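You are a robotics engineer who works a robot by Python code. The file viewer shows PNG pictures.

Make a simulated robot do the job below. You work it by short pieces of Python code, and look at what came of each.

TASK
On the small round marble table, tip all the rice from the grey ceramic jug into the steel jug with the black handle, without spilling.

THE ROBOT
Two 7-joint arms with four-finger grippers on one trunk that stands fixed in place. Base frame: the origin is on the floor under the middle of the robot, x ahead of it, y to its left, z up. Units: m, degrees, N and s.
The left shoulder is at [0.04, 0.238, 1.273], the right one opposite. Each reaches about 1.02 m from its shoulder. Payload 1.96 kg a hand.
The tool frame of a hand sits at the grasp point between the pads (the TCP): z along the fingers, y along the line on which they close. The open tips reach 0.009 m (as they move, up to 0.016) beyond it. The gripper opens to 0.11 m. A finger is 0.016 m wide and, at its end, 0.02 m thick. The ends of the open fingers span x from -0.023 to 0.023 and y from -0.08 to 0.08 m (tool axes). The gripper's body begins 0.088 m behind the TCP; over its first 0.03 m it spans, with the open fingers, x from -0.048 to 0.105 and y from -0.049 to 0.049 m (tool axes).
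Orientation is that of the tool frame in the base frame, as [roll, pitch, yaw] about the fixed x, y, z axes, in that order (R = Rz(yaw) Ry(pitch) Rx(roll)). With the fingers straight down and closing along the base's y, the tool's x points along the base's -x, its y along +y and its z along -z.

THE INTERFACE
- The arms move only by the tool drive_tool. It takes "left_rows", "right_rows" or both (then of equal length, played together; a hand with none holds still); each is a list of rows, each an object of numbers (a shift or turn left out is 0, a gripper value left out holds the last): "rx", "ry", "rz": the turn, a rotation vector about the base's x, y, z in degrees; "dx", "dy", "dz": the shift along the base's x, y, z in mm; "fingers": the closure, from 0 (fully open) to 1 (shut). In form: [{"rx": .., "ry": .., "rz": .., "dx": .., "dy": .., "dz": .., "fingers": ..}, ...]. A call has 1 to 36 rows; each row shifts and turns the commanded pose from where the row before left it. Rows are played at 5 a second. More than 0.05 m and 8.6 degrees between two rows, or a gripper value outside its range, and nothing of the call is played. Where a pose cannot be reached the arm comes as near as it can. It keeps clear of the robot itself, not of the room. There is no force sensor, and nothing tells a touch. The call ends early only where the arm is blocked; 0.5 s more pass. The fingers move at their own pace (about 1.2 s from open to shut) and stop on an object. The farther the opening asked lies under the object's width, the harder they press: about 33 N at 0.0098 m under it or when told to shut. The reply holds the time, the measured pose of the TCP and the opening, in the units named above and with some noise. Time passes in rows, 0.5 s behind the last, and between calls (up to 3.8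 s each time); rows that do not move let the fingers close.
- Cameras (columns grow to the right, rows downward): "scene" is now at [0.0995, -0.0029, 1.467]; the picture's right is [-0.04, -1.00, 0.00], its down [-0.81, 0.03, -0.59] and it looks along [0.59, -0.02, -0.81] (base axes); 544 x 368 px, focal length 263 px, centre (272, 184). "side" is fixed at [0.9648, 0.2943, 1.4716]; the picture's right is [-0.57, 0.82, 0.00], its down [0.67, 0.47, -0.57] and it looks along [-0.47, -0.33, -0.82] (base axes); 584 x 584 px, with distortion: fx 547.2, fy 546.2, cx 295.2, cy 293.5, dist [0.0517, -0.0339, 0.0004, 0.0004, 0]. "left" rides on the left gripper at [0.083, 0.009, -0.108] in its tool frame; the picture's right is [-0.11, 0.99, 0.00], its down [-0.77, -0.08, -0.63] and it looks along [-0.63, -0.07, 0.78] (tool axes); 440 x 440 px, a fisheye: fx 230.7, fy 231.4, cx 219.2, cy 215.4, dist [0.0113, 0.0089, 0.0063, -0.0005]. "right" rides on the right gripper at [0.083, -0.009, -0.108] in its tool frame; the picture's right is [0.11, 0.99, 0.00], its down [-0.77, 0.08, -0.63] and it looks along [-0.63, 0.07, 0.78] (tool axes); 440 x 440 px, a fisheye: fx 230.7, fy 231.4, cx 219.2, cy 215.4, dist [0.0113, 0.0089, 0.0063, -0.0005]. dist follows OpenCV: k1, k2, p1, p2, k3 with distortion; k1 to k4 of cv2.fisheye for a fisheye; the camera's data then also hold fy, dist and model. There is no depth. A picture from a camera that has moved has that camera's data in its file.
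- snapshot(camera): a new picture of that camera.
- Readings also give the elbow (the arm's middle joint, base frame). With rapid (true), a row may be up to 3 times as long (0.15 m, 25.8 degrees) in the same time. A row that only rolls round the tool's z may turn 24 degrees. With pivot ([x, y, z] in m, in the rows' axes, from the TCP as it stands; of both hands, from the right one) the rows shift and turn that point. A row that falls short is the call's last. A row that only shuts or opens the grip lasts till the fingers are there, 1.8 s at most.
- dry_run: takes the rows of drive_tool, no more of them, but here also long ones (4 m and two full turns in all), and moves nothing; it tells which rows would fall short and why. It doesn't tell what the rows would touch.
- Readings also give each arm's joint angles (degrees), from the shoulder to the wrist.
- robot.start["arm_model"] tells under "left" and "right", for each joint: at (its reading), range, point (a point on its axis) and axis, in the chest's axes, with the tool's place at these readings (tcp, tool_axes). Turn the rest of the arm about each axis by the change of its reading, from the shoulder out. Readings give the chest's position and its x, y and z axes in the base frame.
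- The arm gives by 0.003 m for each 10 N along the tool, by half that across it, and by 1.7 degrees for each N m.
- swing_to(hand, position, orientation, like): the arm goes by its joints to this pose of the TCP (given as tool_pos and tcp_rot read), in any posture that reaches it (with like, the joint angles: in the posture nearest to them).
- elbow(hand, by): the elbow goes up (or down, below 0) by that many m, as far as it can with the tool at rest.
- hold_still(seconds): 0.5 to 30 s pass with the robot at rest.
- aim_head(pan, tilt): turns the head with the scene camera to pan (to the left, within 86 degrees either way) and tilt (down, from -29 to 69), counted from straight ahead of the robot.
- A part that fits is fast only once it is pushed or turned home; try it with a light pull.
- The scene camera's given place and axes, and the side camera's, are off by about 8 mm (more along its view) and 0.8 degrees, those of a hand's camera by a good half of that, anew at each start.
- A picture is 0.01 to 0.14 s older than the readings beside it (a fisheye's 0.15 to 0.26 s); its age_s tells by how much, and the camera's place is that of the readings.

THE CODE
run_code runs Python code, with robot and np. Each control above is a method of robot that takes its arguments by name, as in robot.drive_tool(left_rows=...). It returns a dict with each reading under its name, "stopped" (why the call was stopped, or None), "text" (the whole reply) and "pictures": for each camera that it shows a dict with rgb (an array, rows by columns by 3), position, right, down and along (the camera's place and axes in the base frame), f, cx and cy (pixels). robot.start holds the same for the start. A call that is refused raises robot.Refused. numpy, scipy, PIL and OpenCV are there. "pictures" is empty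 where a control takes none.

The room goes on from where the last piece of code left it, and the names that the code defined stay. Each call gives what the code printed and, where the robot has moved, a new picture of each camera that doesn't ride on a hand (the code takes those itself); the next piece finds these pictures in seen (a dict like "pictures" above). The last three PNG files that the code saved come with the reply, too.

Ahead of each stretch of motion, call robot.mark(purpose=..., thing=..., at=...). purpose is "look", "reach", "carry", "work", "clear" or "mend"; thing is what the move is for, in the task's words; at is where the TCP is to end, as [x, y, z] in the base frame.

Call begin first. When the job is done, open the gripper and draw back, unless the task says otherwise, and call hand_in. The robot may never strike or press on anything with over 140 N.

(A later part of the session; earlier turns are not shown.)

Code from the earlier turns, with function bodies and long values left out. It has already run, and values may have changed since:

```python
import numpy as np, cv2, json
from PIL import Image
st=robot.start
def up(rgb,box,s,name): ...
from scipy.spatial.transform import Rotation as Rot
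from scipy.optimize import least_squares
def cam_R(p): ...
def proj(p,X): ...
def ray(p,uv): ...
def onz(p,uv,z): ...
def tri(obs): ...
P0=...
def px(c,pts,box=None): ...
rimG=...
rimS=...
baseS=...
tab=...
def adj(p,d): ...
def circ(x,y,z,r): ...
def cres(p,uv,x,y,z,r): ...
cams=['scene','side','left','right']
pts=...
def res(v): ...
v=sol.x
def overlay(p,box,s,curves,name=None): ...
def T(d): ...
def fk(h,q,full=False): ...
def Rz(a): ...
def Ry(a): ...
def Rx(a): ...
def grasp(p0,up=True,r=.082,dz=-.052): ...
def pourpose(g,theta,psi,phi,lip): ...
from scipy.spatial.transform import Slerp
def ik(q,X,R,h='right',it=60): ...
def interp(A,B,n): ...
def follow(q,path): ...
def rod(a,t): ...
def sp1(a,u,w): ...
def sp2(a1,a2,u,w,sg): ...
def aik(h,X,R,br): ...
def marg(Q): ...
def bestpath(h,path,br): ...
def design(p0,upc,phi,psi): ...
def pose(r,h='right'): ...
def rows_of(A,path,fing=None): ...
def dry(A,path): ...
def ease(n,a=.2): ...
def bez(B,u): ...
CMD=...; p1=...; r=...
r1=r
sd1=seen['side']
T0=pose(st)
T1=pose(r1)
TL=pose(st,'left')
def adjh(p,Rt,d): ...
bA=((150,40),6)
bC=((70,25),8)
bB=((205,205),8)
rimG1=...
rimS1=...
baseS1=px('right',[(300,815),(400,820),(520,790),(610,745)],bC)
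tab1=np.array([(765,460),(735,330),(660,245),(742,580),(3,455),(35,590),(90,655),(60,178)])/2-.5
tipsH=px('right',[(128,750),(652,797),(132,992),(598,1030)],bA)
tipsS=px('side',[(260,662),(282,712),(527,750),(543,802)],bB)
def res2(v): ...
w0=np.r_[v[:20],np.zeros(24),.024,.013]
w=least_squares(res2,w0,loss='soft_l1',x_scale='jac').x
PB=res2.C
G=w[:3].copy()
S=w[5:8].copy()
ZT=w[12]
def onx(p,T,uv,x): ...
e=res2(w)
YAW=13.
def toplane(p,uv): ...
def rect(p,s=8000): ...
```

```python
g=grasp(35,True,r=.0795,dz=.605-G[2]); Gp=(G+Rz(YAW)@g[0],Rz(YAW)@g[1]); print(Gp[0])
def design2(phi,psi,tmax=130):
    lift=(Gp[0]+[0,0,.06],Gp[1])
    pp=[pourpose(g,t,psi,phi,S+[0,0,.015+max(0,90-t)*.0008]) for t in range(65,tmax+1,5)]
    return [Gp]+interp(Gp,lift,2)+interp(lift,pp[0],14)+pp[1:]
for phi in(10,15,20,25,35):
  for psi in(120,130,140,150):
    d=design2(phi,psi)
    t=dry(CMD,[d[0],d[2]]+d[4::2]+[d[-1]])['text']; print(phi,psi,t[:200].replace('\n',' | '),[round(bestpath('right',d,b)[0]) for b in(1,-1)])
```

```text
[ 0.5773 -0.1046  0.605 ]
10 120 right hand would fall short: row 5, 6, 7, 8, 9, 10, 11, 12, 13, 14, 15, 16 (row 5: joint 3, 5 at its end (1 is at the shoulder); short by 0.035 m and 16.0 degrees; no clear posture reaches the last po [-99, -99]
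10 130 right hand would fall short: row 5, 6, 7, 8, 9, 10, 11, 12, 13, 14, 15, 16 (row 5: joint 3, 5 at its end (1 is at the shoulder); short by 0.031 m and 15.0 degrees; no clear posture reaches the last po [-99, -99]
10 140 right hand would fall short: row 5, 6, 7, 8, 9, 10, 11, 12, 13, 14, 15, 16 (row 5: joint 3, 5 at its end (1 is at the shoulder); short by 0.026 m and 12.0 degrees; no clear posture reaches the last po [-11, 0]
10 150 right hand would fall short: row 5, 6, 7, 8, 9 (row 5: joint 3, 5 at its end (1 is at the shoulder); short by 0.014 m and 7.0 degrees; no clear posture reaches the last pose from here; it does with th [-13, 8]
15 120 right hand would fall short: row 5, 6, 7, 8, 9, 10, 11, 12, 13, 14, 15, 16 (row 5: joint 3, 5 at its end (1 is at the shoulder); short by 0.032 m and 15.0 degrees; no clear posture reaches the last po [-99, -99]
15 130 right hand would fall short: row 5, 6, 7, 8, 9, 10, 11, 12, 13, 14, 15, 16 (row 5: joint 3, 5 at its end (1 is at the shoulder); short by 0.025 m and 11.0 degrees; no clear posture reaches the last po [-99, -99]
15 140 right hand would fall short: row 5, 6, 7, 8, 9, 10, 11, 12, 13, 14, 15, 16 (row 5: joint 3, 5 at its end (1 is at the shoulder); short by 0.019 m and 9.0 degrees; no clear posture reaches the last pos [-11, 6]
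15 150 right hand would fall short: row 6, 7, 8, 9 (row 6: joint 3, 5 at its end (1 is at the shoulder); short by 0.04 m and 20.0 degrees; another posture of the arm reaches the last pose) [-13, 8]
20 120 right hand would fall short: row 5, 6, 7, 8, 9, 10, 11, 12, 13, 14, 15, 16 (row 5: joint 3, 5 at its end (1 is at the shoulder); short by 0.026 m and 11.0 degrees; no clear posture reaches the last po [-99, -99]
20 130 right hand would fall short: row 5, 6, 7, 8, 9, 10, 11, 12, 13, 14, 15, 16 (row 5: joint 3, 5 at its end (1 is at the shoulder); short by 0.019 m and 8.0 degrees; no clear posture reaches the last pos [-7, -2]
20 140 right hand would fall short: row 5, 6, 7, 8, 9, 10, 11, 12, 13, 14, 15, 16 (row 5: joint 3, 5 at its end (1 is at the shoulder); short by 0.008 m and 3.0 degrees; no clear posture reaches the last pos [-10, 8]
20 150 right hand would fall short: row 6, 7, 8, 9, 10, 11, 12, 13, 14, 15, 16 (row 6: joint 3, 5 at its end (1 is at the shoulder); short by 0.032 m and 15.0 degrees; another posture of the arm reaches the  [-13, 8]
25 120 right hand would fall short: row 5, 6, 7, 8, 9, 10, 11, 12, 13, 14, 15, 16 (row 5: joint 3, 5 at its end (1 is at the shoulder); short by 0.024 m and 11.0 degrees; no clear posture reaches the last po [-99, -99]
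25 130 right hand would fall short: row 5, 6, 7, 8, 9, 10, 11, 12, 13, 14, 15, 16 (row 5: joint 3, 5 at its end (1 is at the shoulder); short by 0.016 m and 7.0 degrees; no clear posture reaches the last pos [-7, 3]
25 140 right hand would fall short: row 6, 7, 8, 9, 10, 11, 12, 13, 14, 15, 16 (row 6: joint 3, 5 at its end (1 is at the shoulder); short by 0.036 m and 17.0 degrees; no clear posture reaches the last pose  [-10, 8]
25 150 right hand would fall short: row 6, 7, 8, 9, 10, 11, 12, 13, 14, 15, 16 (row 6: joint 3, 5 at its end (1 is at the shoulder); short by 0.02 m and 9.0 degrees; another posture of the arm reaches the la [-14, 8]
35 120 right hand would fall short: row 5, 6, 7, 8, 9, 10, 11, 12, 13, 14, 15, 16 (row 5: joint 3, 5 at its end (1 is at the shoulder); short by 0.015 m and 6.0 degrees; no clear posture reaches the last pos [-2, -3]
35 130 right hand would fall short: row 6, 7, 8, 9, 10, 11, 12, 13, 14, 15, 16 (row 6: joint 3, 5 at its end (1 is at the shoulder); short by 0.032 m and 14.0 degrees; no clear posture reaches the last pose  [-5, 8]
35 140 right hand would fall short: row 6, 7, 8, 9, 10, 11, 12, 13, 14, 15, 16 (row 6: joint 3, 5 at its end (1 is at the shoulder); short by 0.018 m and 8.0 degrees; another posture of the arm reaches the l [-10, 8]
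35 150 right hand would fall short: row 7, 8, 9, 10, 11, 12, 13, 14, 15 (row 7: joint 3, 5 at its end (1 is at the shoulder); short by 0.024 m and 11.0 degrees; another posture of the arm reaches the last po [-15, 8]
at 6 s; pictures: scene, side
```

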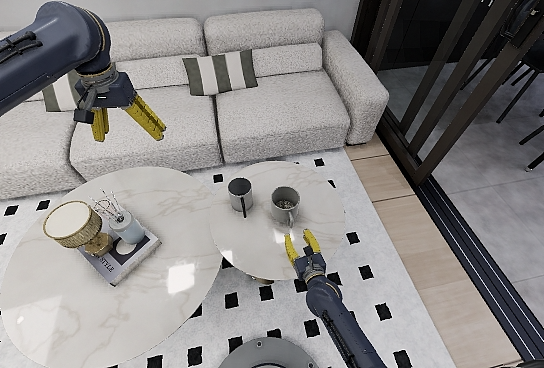

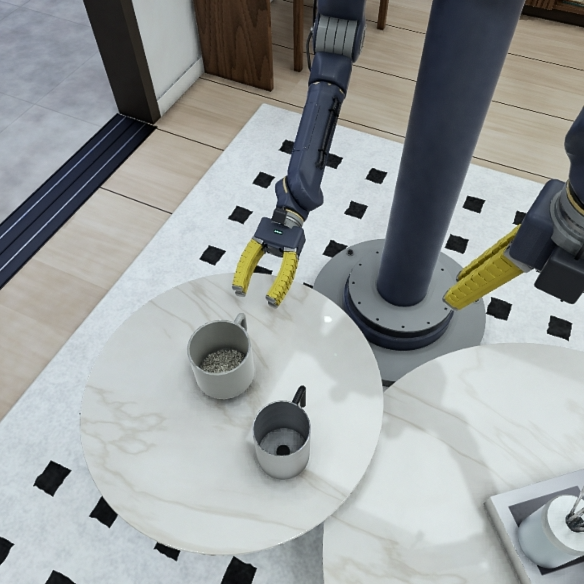

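```python
np.set_printoptions(precision=3)
q1=np.array(r1['right_joint angles'])
for br in(1,-1):
    print(br); print(aik('right',*Gp,br)[0:90:6].round())
for a in((15,150),(20,140),(25,140),(25,150),(35,140)):
    s,Q=bestpath('right',design2(*a),-1); print(a,s); print(Q[::3].round())
```

```text
1
[[  62.   12. -146.   79.  144.   72.  124.]
 [  57.   17. -134.   79.  141.   69.  115.]
 [  51.   21. -122.   79.  139.   65.  106.]
 [  45.   24. -110.   79.  137.   61.   99.]
 [  38.   26.  -98.   79.  137.   56.   91.]
 [  31.   26.  -86.   79.  137.   52.   83.]
 [  25.   25.  -74.   79.  138.   47.   74.]
 [  18.   22.  -62.   79.  140.   43.   64.]
 [  12.   19.  -50.   79.  144.   38.   52.]
 [   7.   14.  -38.   79.  150.   34.   37.]
 [   3.    7.  -26.   79.  159.   30.   18.]
 [   0.   -0.  -14.   79.  170.   29.   -5.]
 [  -1.   -8.   -2.   79. -178.   29.  -30.]
 [  -0.  -16.   10.   79. -169.   32.  -52.]
 [   2.  -24.   22.   79. -164.   37.  -72.]]
-1
[[  62.   12. -146.   79.    4.  -72.  -16.]
 [  57.   17. -134.   79.   -1.  -69.  -27.]
 [  51.   21. -122.   79.   -6.  -65.  -38.]
 [  45.   24. -110.   79.  -10.  -61.  -49.]
 [  38.   26.  -98.   79.  -13.  -56.  -59.]
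 [  31.   26.  -86.   79.  -16.  -52.  -70.]
 [  25.   25.  -74.   79.  -17.  -47.  -81.]
 [  18.   22.  -62.   79.  -18.  -43.  -94.]
 [  12.   19.  -50.   79.  -17.  -38. -108.]
 [   7.   14.  -38.   79.  -13.  -34. -125.]
 [   3.    7.  -26.   79.   -6.  -30. -146.]
 [   0.   -0.  -14.   79.    5.  -29. -170.]
 [  -1.   -8.   -2.   79.   17.  -29.  165.]
 [  -0.  -16.   10.   79.   28.  -32.  144.]
 [   2.  -24.   22.   79.   35.  -37.  127.]]
(15, 150) 8.389995429277931
[[ -1. -12.   4.  79.  23. -31. 154.]
 [ -0. -11.   0.  91.  22. -47. 159.]
 [  9.  -5.  -8.  87.  30. -62. 147.]
 [ 22.  -1. -18.  79.  38. -75. 136.]
 [ 36.   0. -30.  66.  46. -83. 122.]
 [ 51.  -4. -42.  46.  52. -85. 103.]
 [ 48.  -8. -40.  51.  36. -88. 100.]
 [ 43.  -5. -52.  63.  24. -90. 112.]
 [ 40.  -5. -64.  68.  11. -93. 125.]
 [ 39.  -6. -76.  65.   0. -99. 138.]]
(20, 140) 8.411158238432767
[[  -1.  -12.    4.   79.   23.  -31.  154.]
 [  -0.  -11.    0.   91.   21.  -47.  160.]
 [   8.   -7.   -6.   88.   27.  -62.  149.]
 [  18.   -5.  -12.   82.   32.  -75.  137.]
 [  30.   -4.  -20.   72.   36.  -85.  126.]
 [  43.   -4.  -32.   57.   42.  -89.  114.]
 [  44.   -5.  -42.   59.   34.  -91.  115.]
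 [  42.   -5.  -54.   65.   22.  -93.  127.]
 [  41.   -6.  -66.   66.   12.  -99.  139.]
 [  41.  -10.  -78.   59.    3. -105.  150.]]
(25, 140) 8.417842013075639
[[  -1.  -12.    4.   79.   23.  -31.  154.]
 [  -0.  -13.    2.   91.   22.  -47.  157.]
 [   8.   -6.   -8.   88.   26.  -59.  151.]
 [  17.   -3.  -14.   83.   31.  -72.  139.]
 [  29.   -1.  -24.   75.   37.  -81.  130.]
 [  41.   -1.  -36.   62.   43.  -85.  117.]
 [  44.   -1.  -48.   64.   37.  -87.  121.]
 [  42.   -0.  -60.   69.   24.  -90.  133.]
 [  42.   -2.  -72.   70.   13.  -96.  145.]
 [  42.   -6.  -84.   63.    6. -104.  156.]]
(25, 150) 8.404616573342677
[[ -1. -12.   4.  79.  23. -31. 154.]
 [ -0. -13.   2.  91.  23. -46. 156.]
 [  8.  -8.  -4.  87.  29. -59. 142.]
 [ 18.  -4. -12.  81.  34. -70. 130.]
 [ 30.  -0. -24.  72.  41. -78. 120.]
 [ 44.  -1. -36.  57.  48. -81. 104.]
 [ 46.   1. -50.  62.  42. -80. 108.]
 [ 44.   3. -62.  71.  26. -81. 122.]
 [ 43.   3. -74.  75.  13. -87. 136.]
 [ 43.   0. -86.  72.   2. -95. 149.]]
(35, 140) 8.420351271770524
[[ -1. -12.   4.  79.  23. -31. 154.]
 [ -1. -13.   2.  91.  21. -45. 157.]
 [  6.  -9.  -4.  89.  24. -55. 147.]
 [ 14.  -6. -10.  85.  27. -65. 136.]
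 [ 23.  -2. -20.  78.  31. -73. 127.]
 [ 35.   0. -32.  70.  37. -78. 118.]
 [ 37.   2. -44.  72.  29. -78. 121.]
 [ 36.   3. -56.  75.  13. -80. 133.]
 [ 37.   2. -68.  75.   0. -86. 145.]
 [ 37.  -1. -80.  69.  -9. -94. 156.]]
at 6 s; pictures: none, as the robot has not moved
```

```python
X,R,P,A=fk('right',q1,True); fa=A[4]; print(fa,R[:,2],np.degrees(np.arcsin(-fa[2])),np.degrees(np.arctan2(fa[1],fa[0])))
d=design2(25,145)
for yw in(-25,-15,-8,0,8,15,25):
  for pt in(25,40):
    gm=grasp(pt); mid=(CMD[0]+[.02,0,0],Rz(YAW+yw)@gm[1])
    t=dry(CMD,[mid,d[0],d[2]]+d[4::2]+[d[-1]])['text']; print(yw,pt,t[:230].replace('\n',' | '))
```

```text
[ 0.865  0.296 -0.405] [ 0.941  0.217 -0.259] 23.88498216428318 18.870812068350126
-25 25 right hand would fall short: row 7, 8, 9, 10, 11, 12, 13, 14, 15, 16, 17 (row 7: joint 3, 5 at its end (1 is at the shoulder); short by 0.03 m and 15.0 degrees; another posture of the arm reaches the last pose)
-25 40 right hand would fall short: row 7, 8, 9, 10, 11, 12, 13, 14, 15, 16, 17 (row 7: joint 3, 5 at its end (1 is at the shoulder); short by 0.03 m and 15.0 degrees; another posture of the arm reaches the last pose)
-15 25 right hand would fall short: row 7, 8, 9, 10, 11, 12, 13, 14, 15, 16, 17 (row 7: joint 3, 5 at its end (1 is at the shoulder); short by 0.03 m and 15.0 degrees; another posture of the arm reaches the last pose)
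-15 40 right hand would fall short: row 7, 8, 9, 10, 11, 12, 13, 14, 15, 16, 17 (row 7: joint 3, 5 at its end (1 is at the shoulder); short by 0.03 m and 15.0 degrees; another posture of the arm reaches the last pose)
-8 25 right hand would fall short: row 7, 8, 9, 10, 11, 12, 13, 14, 15, 16, 17 (row 7: joint 3, 5 at its end (1 is at the shoulder); short by 0.031 m and 15.0 degrees; another posture of the arm reaches the last pose)
-8 40 right hand would fall short: row 7, 8, 9, 10, 11, 12, 13, 14, 15, 16, 17 (row 7: joint 3, 5 at its end (1 is at the shoulder); short by 0.03 m and 15.0 degrees; another posture of the arm reaches the last pose)
0 25 right hand would fall short: row 7, 8, 9, 10, 11, 12, 13, 14, 15, 16, 17 (row 7: joint 3, 5 at its end (1 is at the shoulder); short by 0.031 m and 15.0 degrees; another posture of the arm reaches the last pose)
0 40 every row is in reach
8 25 right hand would fall short: row 7, 8, 9, 10, 11, 12, 13, 14, 15, 16, 17 (row 7: joint 3, 5 at its end (1 is at the shoulder); short by 0.031 m and 15.0 degrees; another posture of the arm reaches the last pose)
8 40 every row is in reach
15 25 every row is in reach
15 40 every row is in reach
25 25 every row is in reach
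25 40 every row is in reach
at 6 s; pictures: scene, side
```

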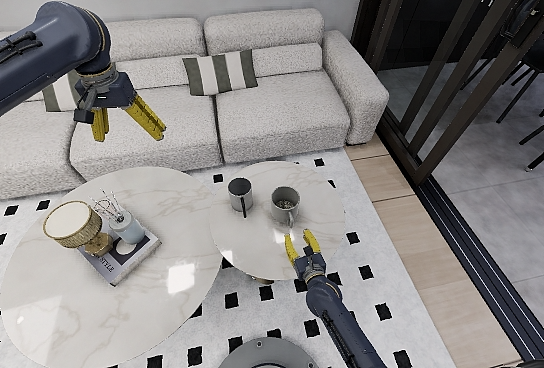

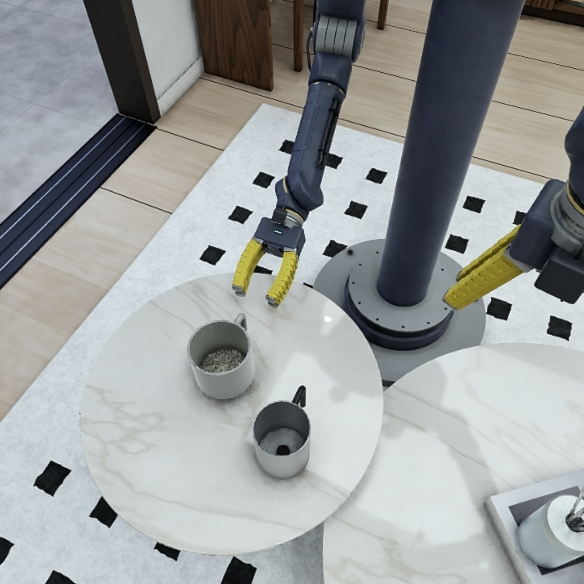

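```python
gm=grasp(38); mid=(CMD[0]+[.02,0,.005],Rz(YAW+5)@gm[1])
for phi in(5,10,15,20,25):
  for psi in(135,145,155,165):
    d=design2(phi,psi,135); fw=[d[0],d[2]]+d[4:17:2]+d[18::3]+[d[-1]]
    t=dry(CMD,[mid]+fw+fw[-2::-1])['text']; print(phi,psi,len(fw),t[:200].replace('\n',' | '))
```

```text
5 135 15 right hand would fall short: row 13, 14, 15, 16, 17, 18, 19 (row 13: the arm would meet the robot's body; short by 0.024 m and 11.0 degrees; another posture of the arm reaches the last pose)
5 145 15 right hand would fall short: row 10, 15, 16, 17, 18, 22 (row 10: the arm is stretched; short by 0.008 m and 4.0 degrees; another posture of the arm reaches the last pose)
5 155 15 right hand would fall short: row 10, 22, 23 (row 10: the arm is stretched; short by 0.017 m and 9.0 degrees; another posture of the arm reaches the last pose)
5 165 15 right hand would fall short: row 10, 11, 22, 23, 29 (row 10: the arm is stretched; short by 0.025 m and 12.0 degrees; another posture of the arm reaches the last pose)
10 135 15 right hand would fall short: row 14, 15, 16, 17, 18 (row 14: the arm would meet the robot's body; short by 0.027 m and 12.0 degrees; another posture of the arm reaches the last pose)
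10 145 15 right hand would fall short: row 15, 16, 17, 18 (row 15: the arm would meet the robot's body; short by 0.026 m and 11.0 degrees; another posture of the arm reaches the last pose)
10 155 15 every row is in reach
10 165 15 right hand would fall short: row 10, 22 (row 10: the arm is stretched; short by 0.012 m and 6.0 degrees; another posture of the arm reaches the last pose)
15 135 15 right hand would fall short: row 14, 15, 16, 17, 18 (row 14: the arm would meet the robot's body; short by 0.017 m and 7.0 degrees; another posture of the arm reaches the last pose)
15 145 15 right hand would fall short: row 15 (row 15: the arm would meet the robot's body; short by 0.016 m and 7.0 degrees; another posture of the arm reaches the last pose)
15 155 15 every row is in reach
15 165 15 every row is in reach
20 135 15 right hand would fall short: row 15, 16, 17 (row 15: the arm would meet the robot's body; short by 0.034 m and 16.0 degrees; another posture of the arm reaches the last pose)
20 145 15 every row is in reach
20 155 15 every row is in reach
20 165 15 every row is in reach
25 135 15 right hand would fall short: row 15, 16, 17 (row 15: the arm would meet the robot's body; short by 0.024 m and 11.0 degrees; another posture of the arm reaches the last pose)
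25 145 15 every row is in reach
25 155 15 every row is in reach
25 165 15 every row is in reach
at 6 s; pictures: scene, side
```

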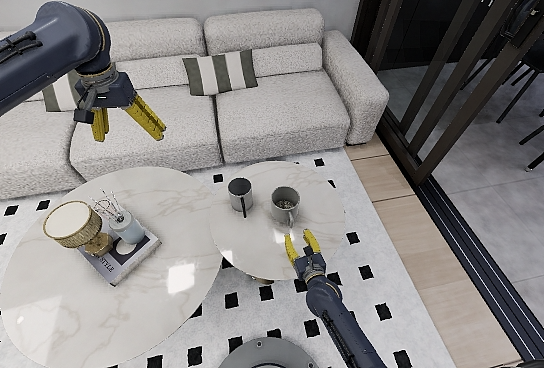

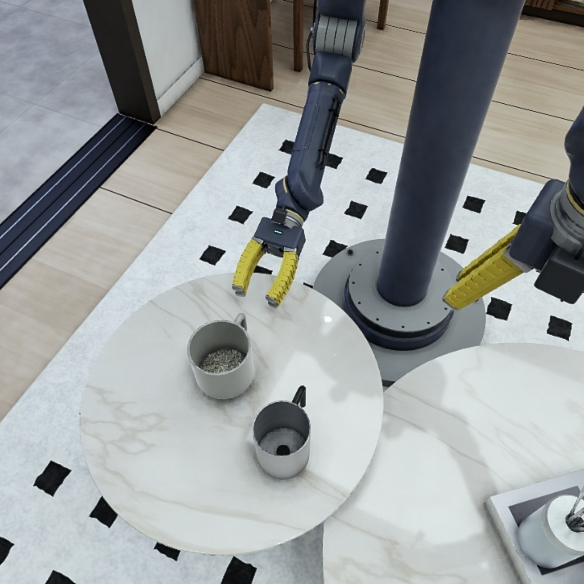

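```python
d=design2(15,158,135); fw=[d[2]]+d[4:17:3]+d[18::4]+[d[-1]]
ok=None
for yb in(0,3,5,8):
    n=11; s=ease(n,.3); path=[]
    for u in s:
        k=min(1,u/.6); k=k*k*(3-2*k) if False else np.sin(k*np.pi/2)
        X=CMD[0]+(Gp[0]-CMD[0])*u+np.array([0,0,.012*np.sin(np.pi*u)])
        path.append((X,Rz(YAW+yb*np.sin(np.pi*min(1,u/.6)))@grasp(15+20*k)[1]))
    t=dry(CMD,path+fw+fw[-2::-1]+[Gp])['text']; print(yb,t[:200])
    if t.startswith('every'): ok=path; break
if ok:
    rows=rows_of(CMD,ok,np.linspace(.55,.73,n))
    robot.mark(purpose='reach',thing='grey ceramic jug',at=[float(x) for x in Gp[0]])
    r2=robot.drive_tool(right_rows=rows); print(r2['text']); CMD=ok[-1]
    p2=robot.snapshot(camera='right')['pictures']['right']; T2=pose(r2); DH=w[38:44]
    def hc(p,T): return adjh(p,T[1],DH)
    a=np.radians(np.linspace(0,90,8))
    HC=np.r_[[[.055,.618]],np.c_[.075+.012*np.sin(a),.606+.012*np.cos(a)],np.c_[.075+.012*np.cos(a),.568-.012*np.sin(a)],[[.055,.556]]]
    HCj=np.c_[-HC[:,0],0*HC[:,0],HC[:,1]-G[2]]
    overlay(hc(p2,T2),(90,0,340,260),4,[circ(*w[:4]),G+HCj@Rz(YAW).T,T2[0][None]],'a.png')
```

```text
0 right hand would fall short: row 15, 16, 17 (row 15: joint 3, 5 at its end (1 is at the shoulder); short by 0.031 m and 15.0 degrees; another posture of the arm reaches the last pose)
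3 right hand would fall short: row 15, 16, 17 (row 15: joint 3, 5 at its end (1 is at the shoulder); short by 0.031 m and 15.0 degrees; another posture of the arm reaches the last pose)
5 every row is in reach
t: 8.4
left_tool_pos: [0.6085, 0.3156, 1.0203]
left_tcp_rot: [-180.0, 0.0, 179.9]
left_opening: 0.1104
left_joint angles: [71.7, 46.8, -66.1, 97.5, 123.9, -127.0, 92.1]
left_elbow: [0.3511, 0.5351, 1.1825]
right_tool_pos: [0.5777, -0.1042, 0.6055]
right_tcp_rot: [-179.8, -54.8, 12.9]
right_opening: 0.0305
right_joint angles: [-0.9, -9.5, -0.3, 79.3, 19.1, -29.9, 162.1]
right_elbow: [0.0638, -0.1624, 0.8359]
right joints allow a turn about the tool's z of: [0.0, -360.0]
chest position: [0.0005, 0.0002, 1.2723]
chest axes: [[1.0, 0.0, 0.0], [0.0, 1.0, 0.0], [0.0, 0.0, 1.0]]
head pan, tilt: [-2.1, 53.8]
at 8 s; pictures: scene, side, a.png
```

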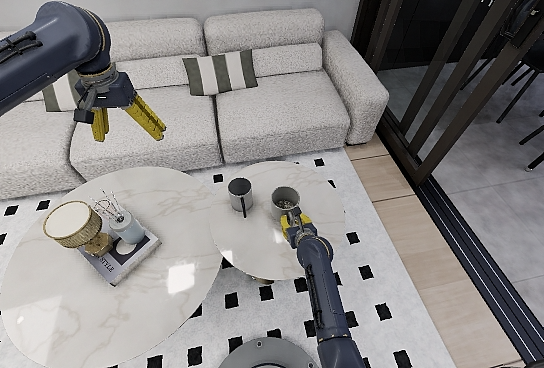

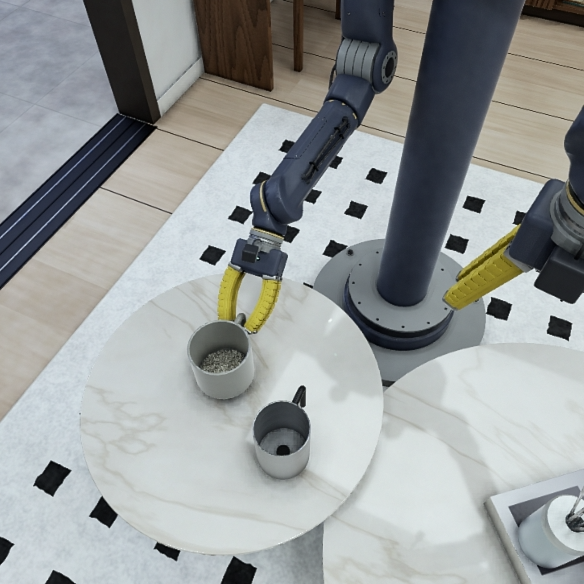

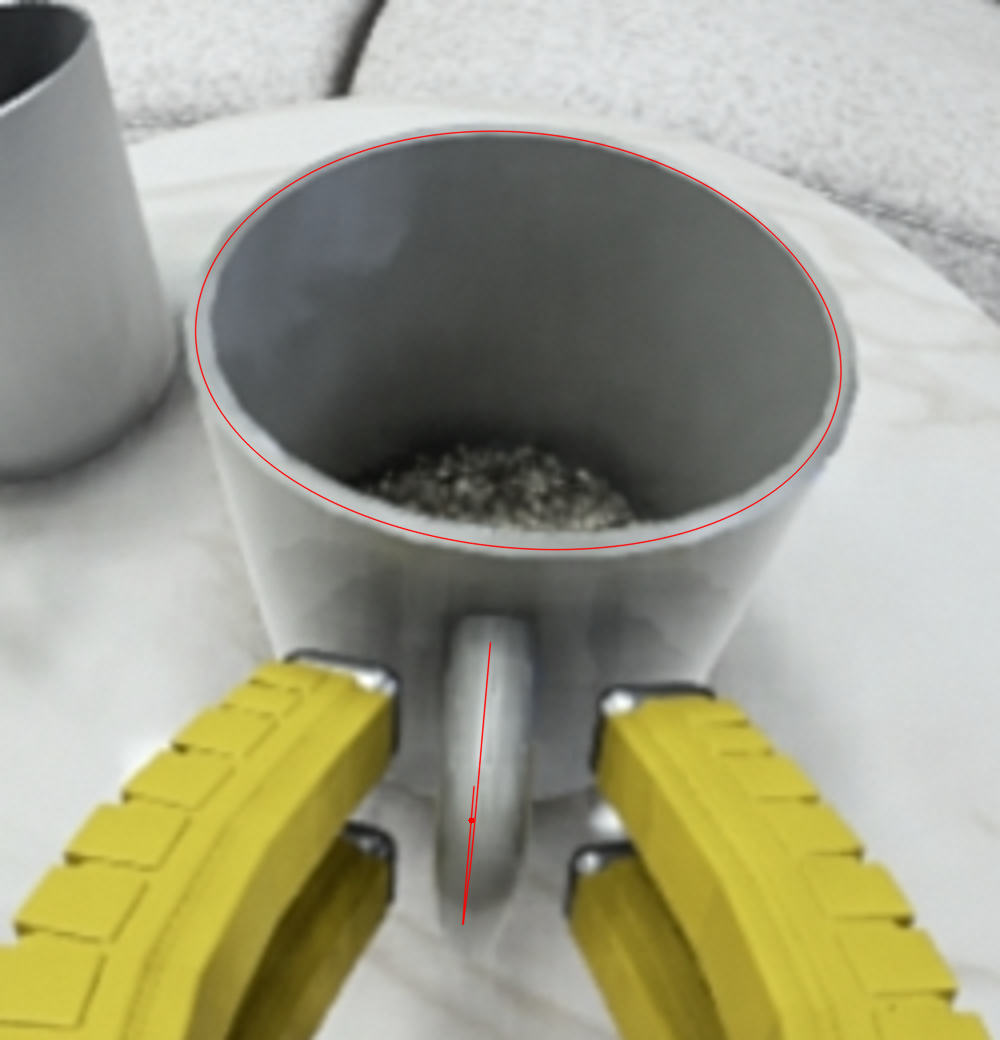

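```python
np.set_printoptions(precision=4)
c2=hc(p2,T2); b2=((90,0),4)
for nm,uvs,x in(('upper top',[(397,675),(603,698)],.023),('upper bot',[(397,745),(594,760)],.007),('lower top',[(389,838),(574,856)],-.007),('lower bot',[(390,895),(567,905)],-.023)):
    Y=onx(c2,T2,px('right',uvs,b2),x); print(nm,Y.ravel()); Z=T2[0]+Y@T2[1].T; print('    r,z',(-((Z-G)@Rz(YAW))[:,0]).round(4),Z[:,2].round(4))
sd2=seen['side']; up(sd2['rgb'],(205,255,295,345),10,'a.png')
pl=robot.snapshot(camera='left')['pictures']['left']; up(pl['rgb'],(20,70,110,170),10,'b.png')
cl=adjh(pl,TL[1],w[32:38]); Image.fromarray(rect(cl)).save('c.png')
```

```text
upper top [ 0.023  -0.0123  0.0013  0.023   0.0166  0.0002]
    r,z [0.0647 0.0656] [0.6235 0.6241]
upper bot [ 0.007  -0.0125  0.0084  0.007   0.0184  0.0093]
    r,z [0.0681 0.0674] [0.6064 0.6058]
lower top [-0.007  -0.0128  0.0029 -0.007   0.0169  0.0024]
    r,z [0.0807 0.0811] [0.5981 0.5984]
lower bot [-0.023  -0.0128  0.0074 -0.023   0.0183  0.0086]
    r,z [0.0863 0.0852] [0.5825 0.5817]
at 8 s; pictures: a.png, b.png, c.png
```

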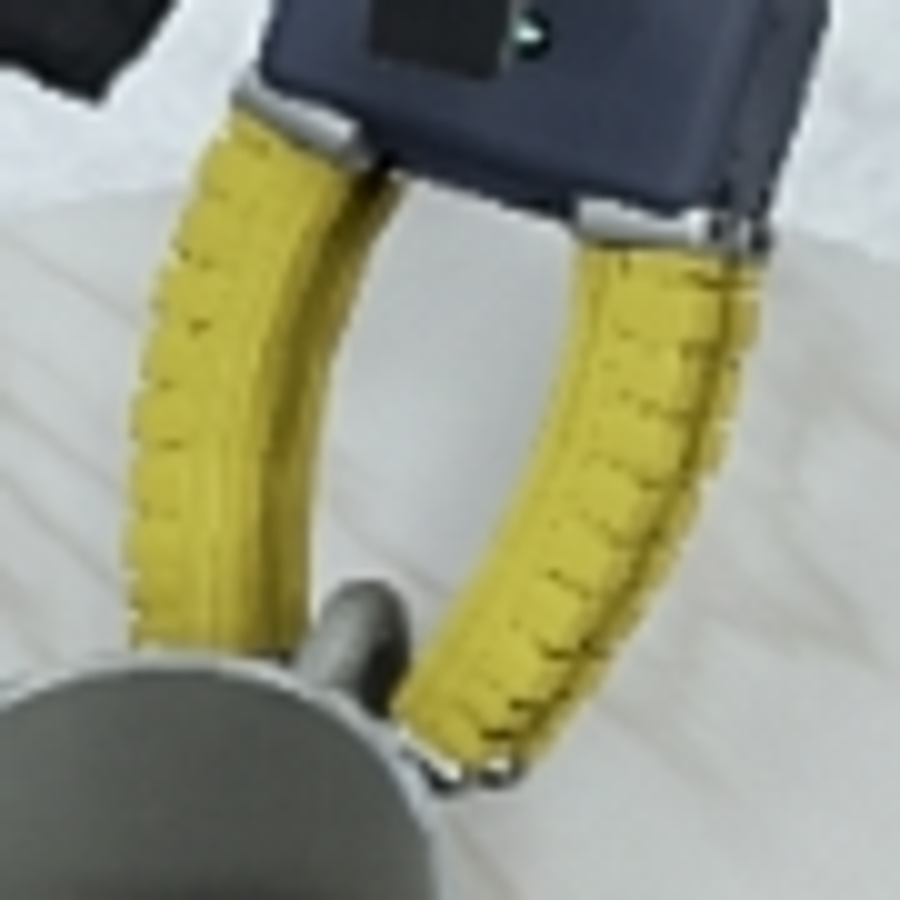

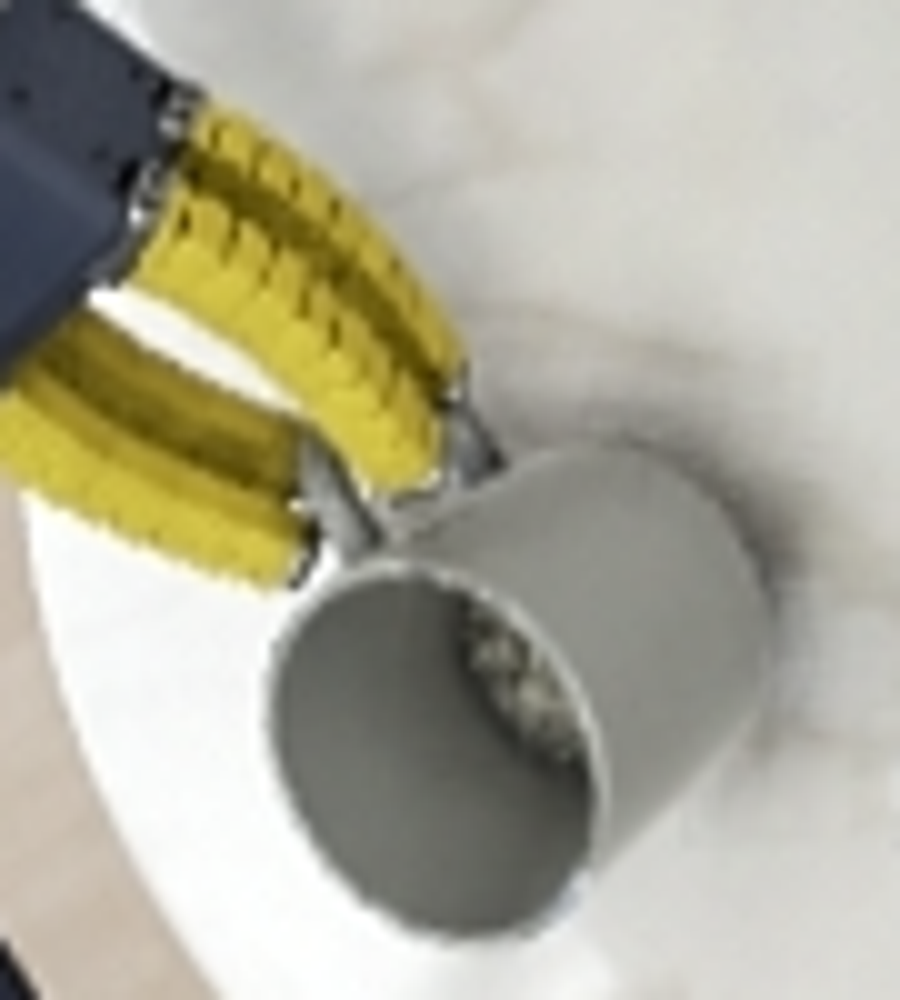

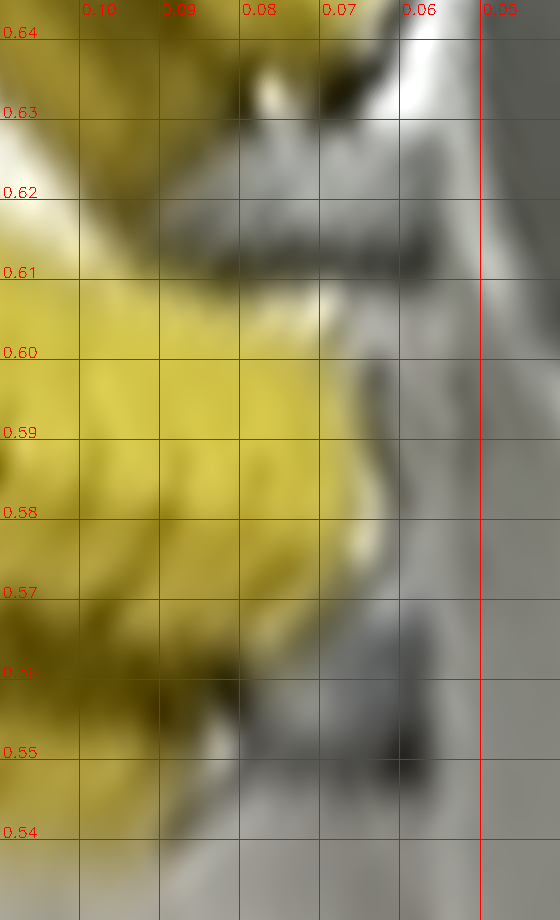

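```python
Gq=(CMD[0]-.0013*CMD[1][:,1],CMD[1])
rows=rows_of(CMD,[Gq],.8)+[{'fingers':1.0}]
r3=robot.drive_tool(right_rows=rows); CMD=Gq; print(r3['text'])
p3=robot.snapshot(camera='right')['pictures']['right']; T3=pose(r3)
overlay(hc(p3,T3),(90,0,340,260),4,[circ(*w[:4])],'a.png'); up(seen['side']['rgb'],(185,255,295,405),6,'b.png')
```

```text
t: 9.1
left_tool_pos: [0.6085, 0.3156, 1.0203]
left_tcp_rot: [-180.0, 0.0, 179.9]
left_opening: 0.1104
left_joint angles: [71.7, 46.8, -66.1, 97.5, 123.9, -127.0, 92.1]
left_elbow: [0.3511, 0.5351, 1.1825]
right_tool_pos: [0.5766, -0.1054, 0.6056]
right_tcp_rot: [-179.9, -54.8, 12.9]
right_opening: 0.0113
right_joint angles: [-1.0, -8.8, -1.5, 79.4, 17.7, -29.7, 164.5]
right_elbow: [0.0657, -0.1697, 0.8353]
right joints allow a turn about the tool's z of: [0.0, -360.0]
chest position: [0.0004, 0.0002, 1.2723]
chest axes: [[1.0, -0.0001, 0.0], [0.0001, 1.0, 0.0], [0.0, 0.0, 1.0]]
head pan, tilt: [-2.1, 53.8]
at 9 s; pictures: scene, side, a.png, b.png
```

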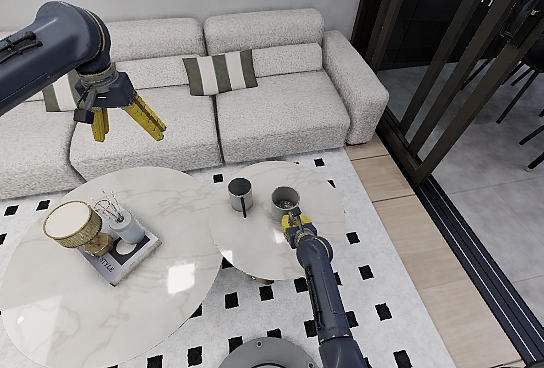

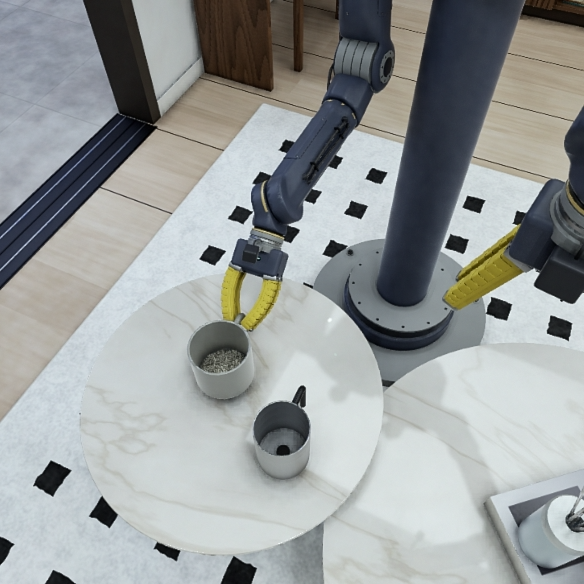

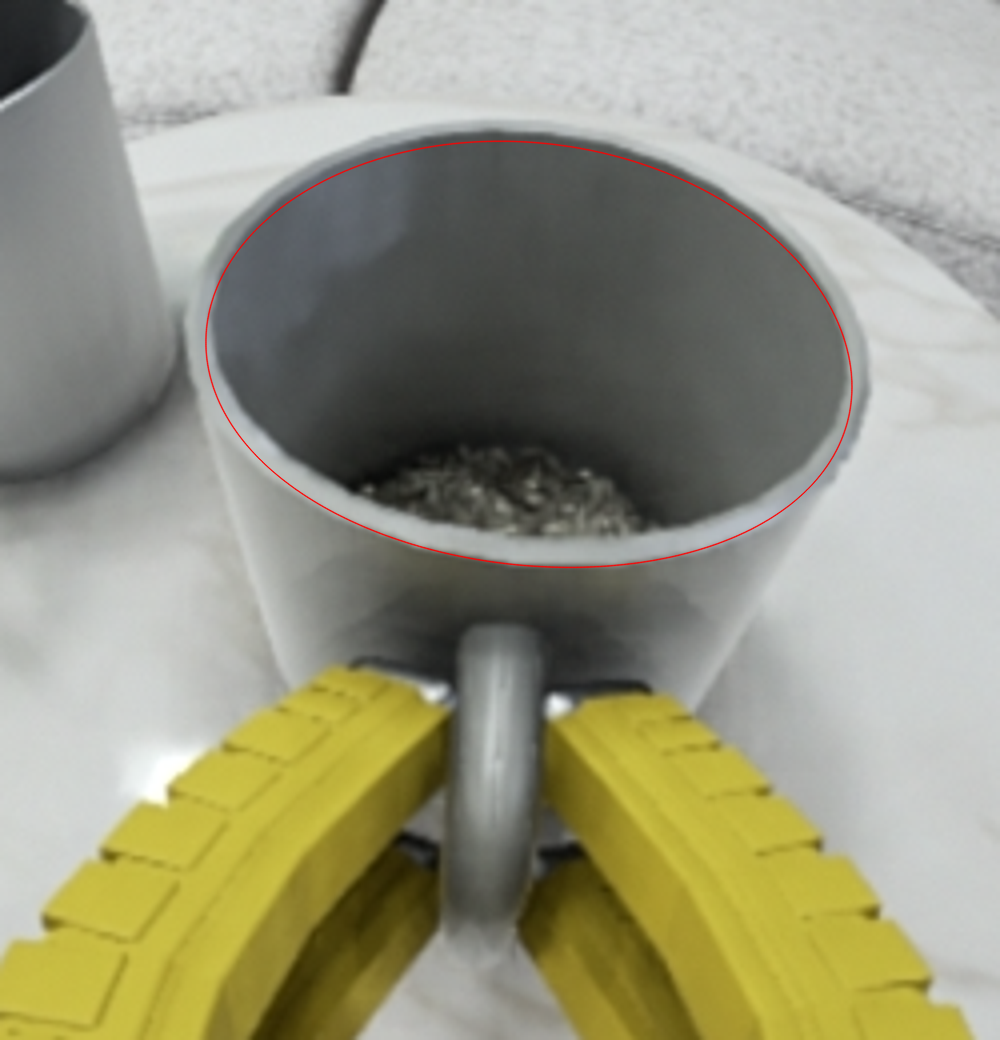

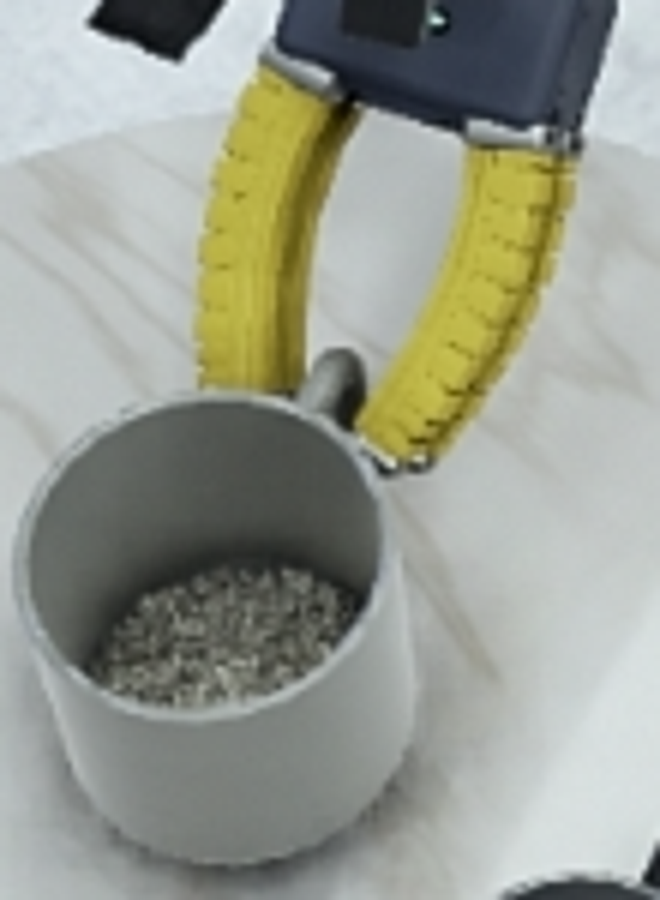

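```python
def lin(A,B,n,a=.3):
    sl=Slerp([0,1],Rot.from_matrix([A[1],B[1]]))
    return [(A[0]+(B[0]-A[0])*u,sl(min(u,1)).as_matrix()) for u in ease(n,a)]
L1=(CMD[0]+[0,0,.035],CMD[1]); path=lin(CMD,L1,6,.45)
robot.mark(purpose='carry',thing='grey ceramic jug',at=[float(x) for x in L1[0]])
r4=robot.drive_tool(right_rows=rows_of(CMD,path)); CMD=L1; print(r4['text'])
p4=robot.snapshot(camera='right')['pictures']['right']; T4=pose(r4)
Image.fromarray(np.hstack([overlay(p3,(90,0,340,280),3,[]),overlay(p4,(90,0,340,280),3,[])])).save('a.png')
```

```text
t: 10.7
left_tool_pos: [0.6085, 0.3157, 1.0203]
left_tcp_rot: [-180.0, 0.0, 179.9]
left_opening: 0.1104
left_joint angles: [71.7, 46.8, -66.1, 97.5, 123.9, -127.0, 92.1]
left_elbow: [0.3511, 0.5351, 1.1825]
right_tool_pos: [0.5755, -0.1022, 0.6412]
right_tcp_rot: [-179.6, -55.2, 12.7]
right_opening: 0.0851
right_joint angles: [-2.3, -9.2, -2.0, 86.4, 16.8, -35.7, 168.6]
right_elbow: [0.0556, -0.1639, 0.8356]
right joints allow a turn about the tool's z of: [0.0, -360.0]
chest position: [0.0005, 0.0002, 1.2723]
chest axes: [[1.0, 0.0, 0.0], [0.0, 1.0, 0.0], [0.0, 0.0, 1.0]]
head pan, tilt: [-2.1, 53.8]
at 11 s; pictures: scene, side, a.png
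```

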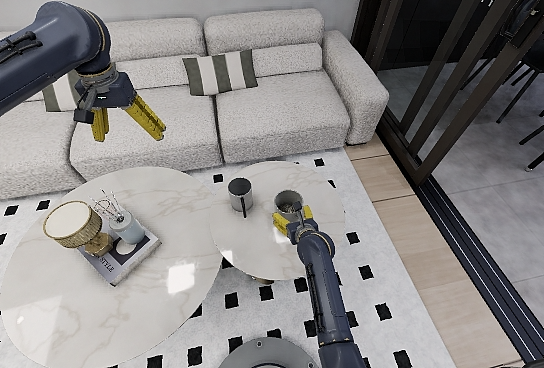

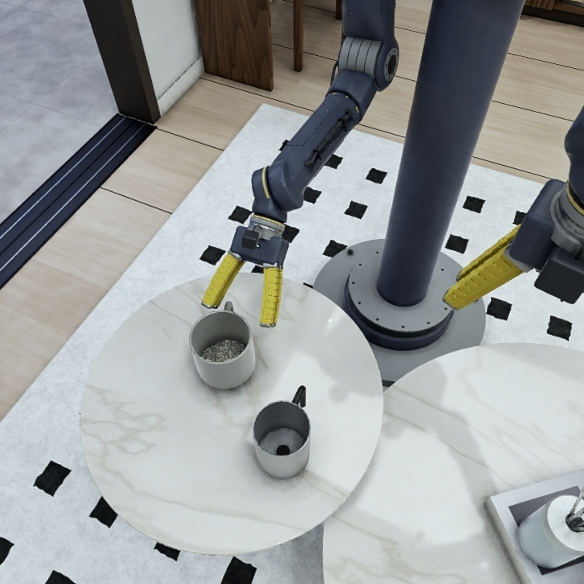

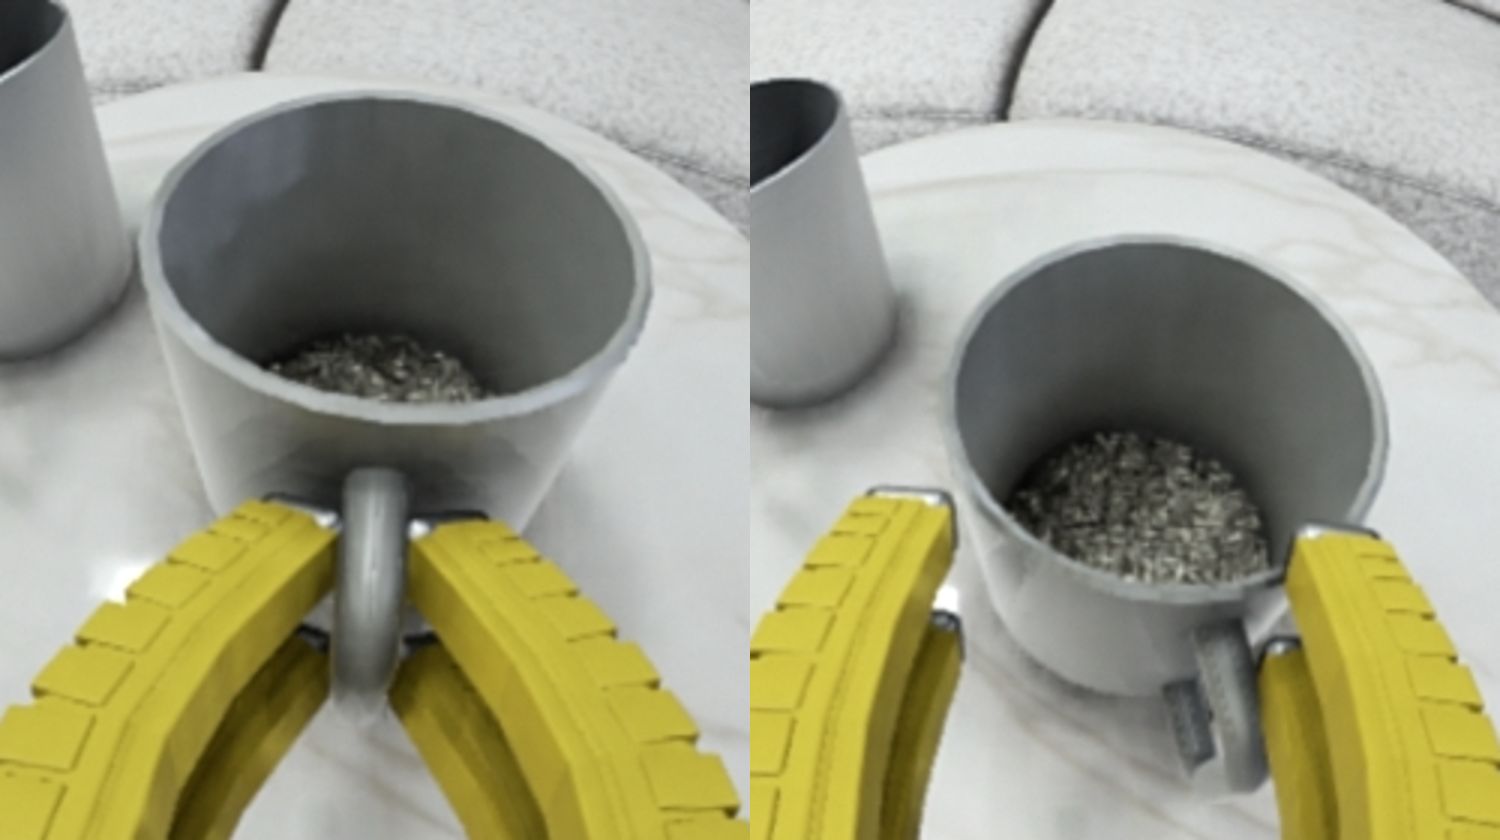

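```python
print(rows_of(Gq,path)); print({k:x for k,x in r4.items() if k in('stopped',)})
rs=robot.snapshot(camera='right'); print({k:x for k,x in rs.items() if k!='pictures'}); p5=rs['pictures']['right']
sd5=robot.snapshot(camera='side')['pictures']['side']; pl5=robot.snapshot(camera='left')['pictures']['left']
Image.fromarray(np.hstack([p4['rgb'],p5['rgb']])).resize((1760,880),Image.BICUBIC).save('a.png')
Image.fromarray(np.hstack([overlay(seen['side'],(150,235,330,435),4,[]),overlay(sd5,(150,235,330,435),4,[])])).save('b.png')
up(pl5['rgb'],(15,60,175,190),7,'c.png')
```

```text
[{'dx': 0.0, 'dy': 0.0, 'dz': 2.453, 'rx': 0.0, 'ry': -0.0, 'rz': 0.0}, {'dx': 0.0, 'dy': 0.0, 'dz': 6.552, 'rx': 0.0, 'ry': 0.0, 'rz': 0.0}, {'dx': 0.0, 'dy': 0.0, 'dz': 8.495, 'rx': 0.0, 'ry': 0.0, 'rz': 0.0}, {'dx': 0.0, 'dy': 0.0, 'dz': 8.495, 'rx': 0.0, 'ry': 0.0, 'rz': 0.0}, {'dx': 0.0, 'dy': 0.0, 'dz': 6.552, 'rx': 0.0, 'ry': 0.0, 'rz': 0.0}, {'dx': 0.0, 'dy': 0.0, 'dz': 2.453, 'rx': 0.0, 'ry': 0.0, 'rz': 0.0}]
{'stopped': None}
{'stopped': None, 'text': 'taken', 'taken': ''}
at 12 s; pictures: a.png, b.png, c.png
```

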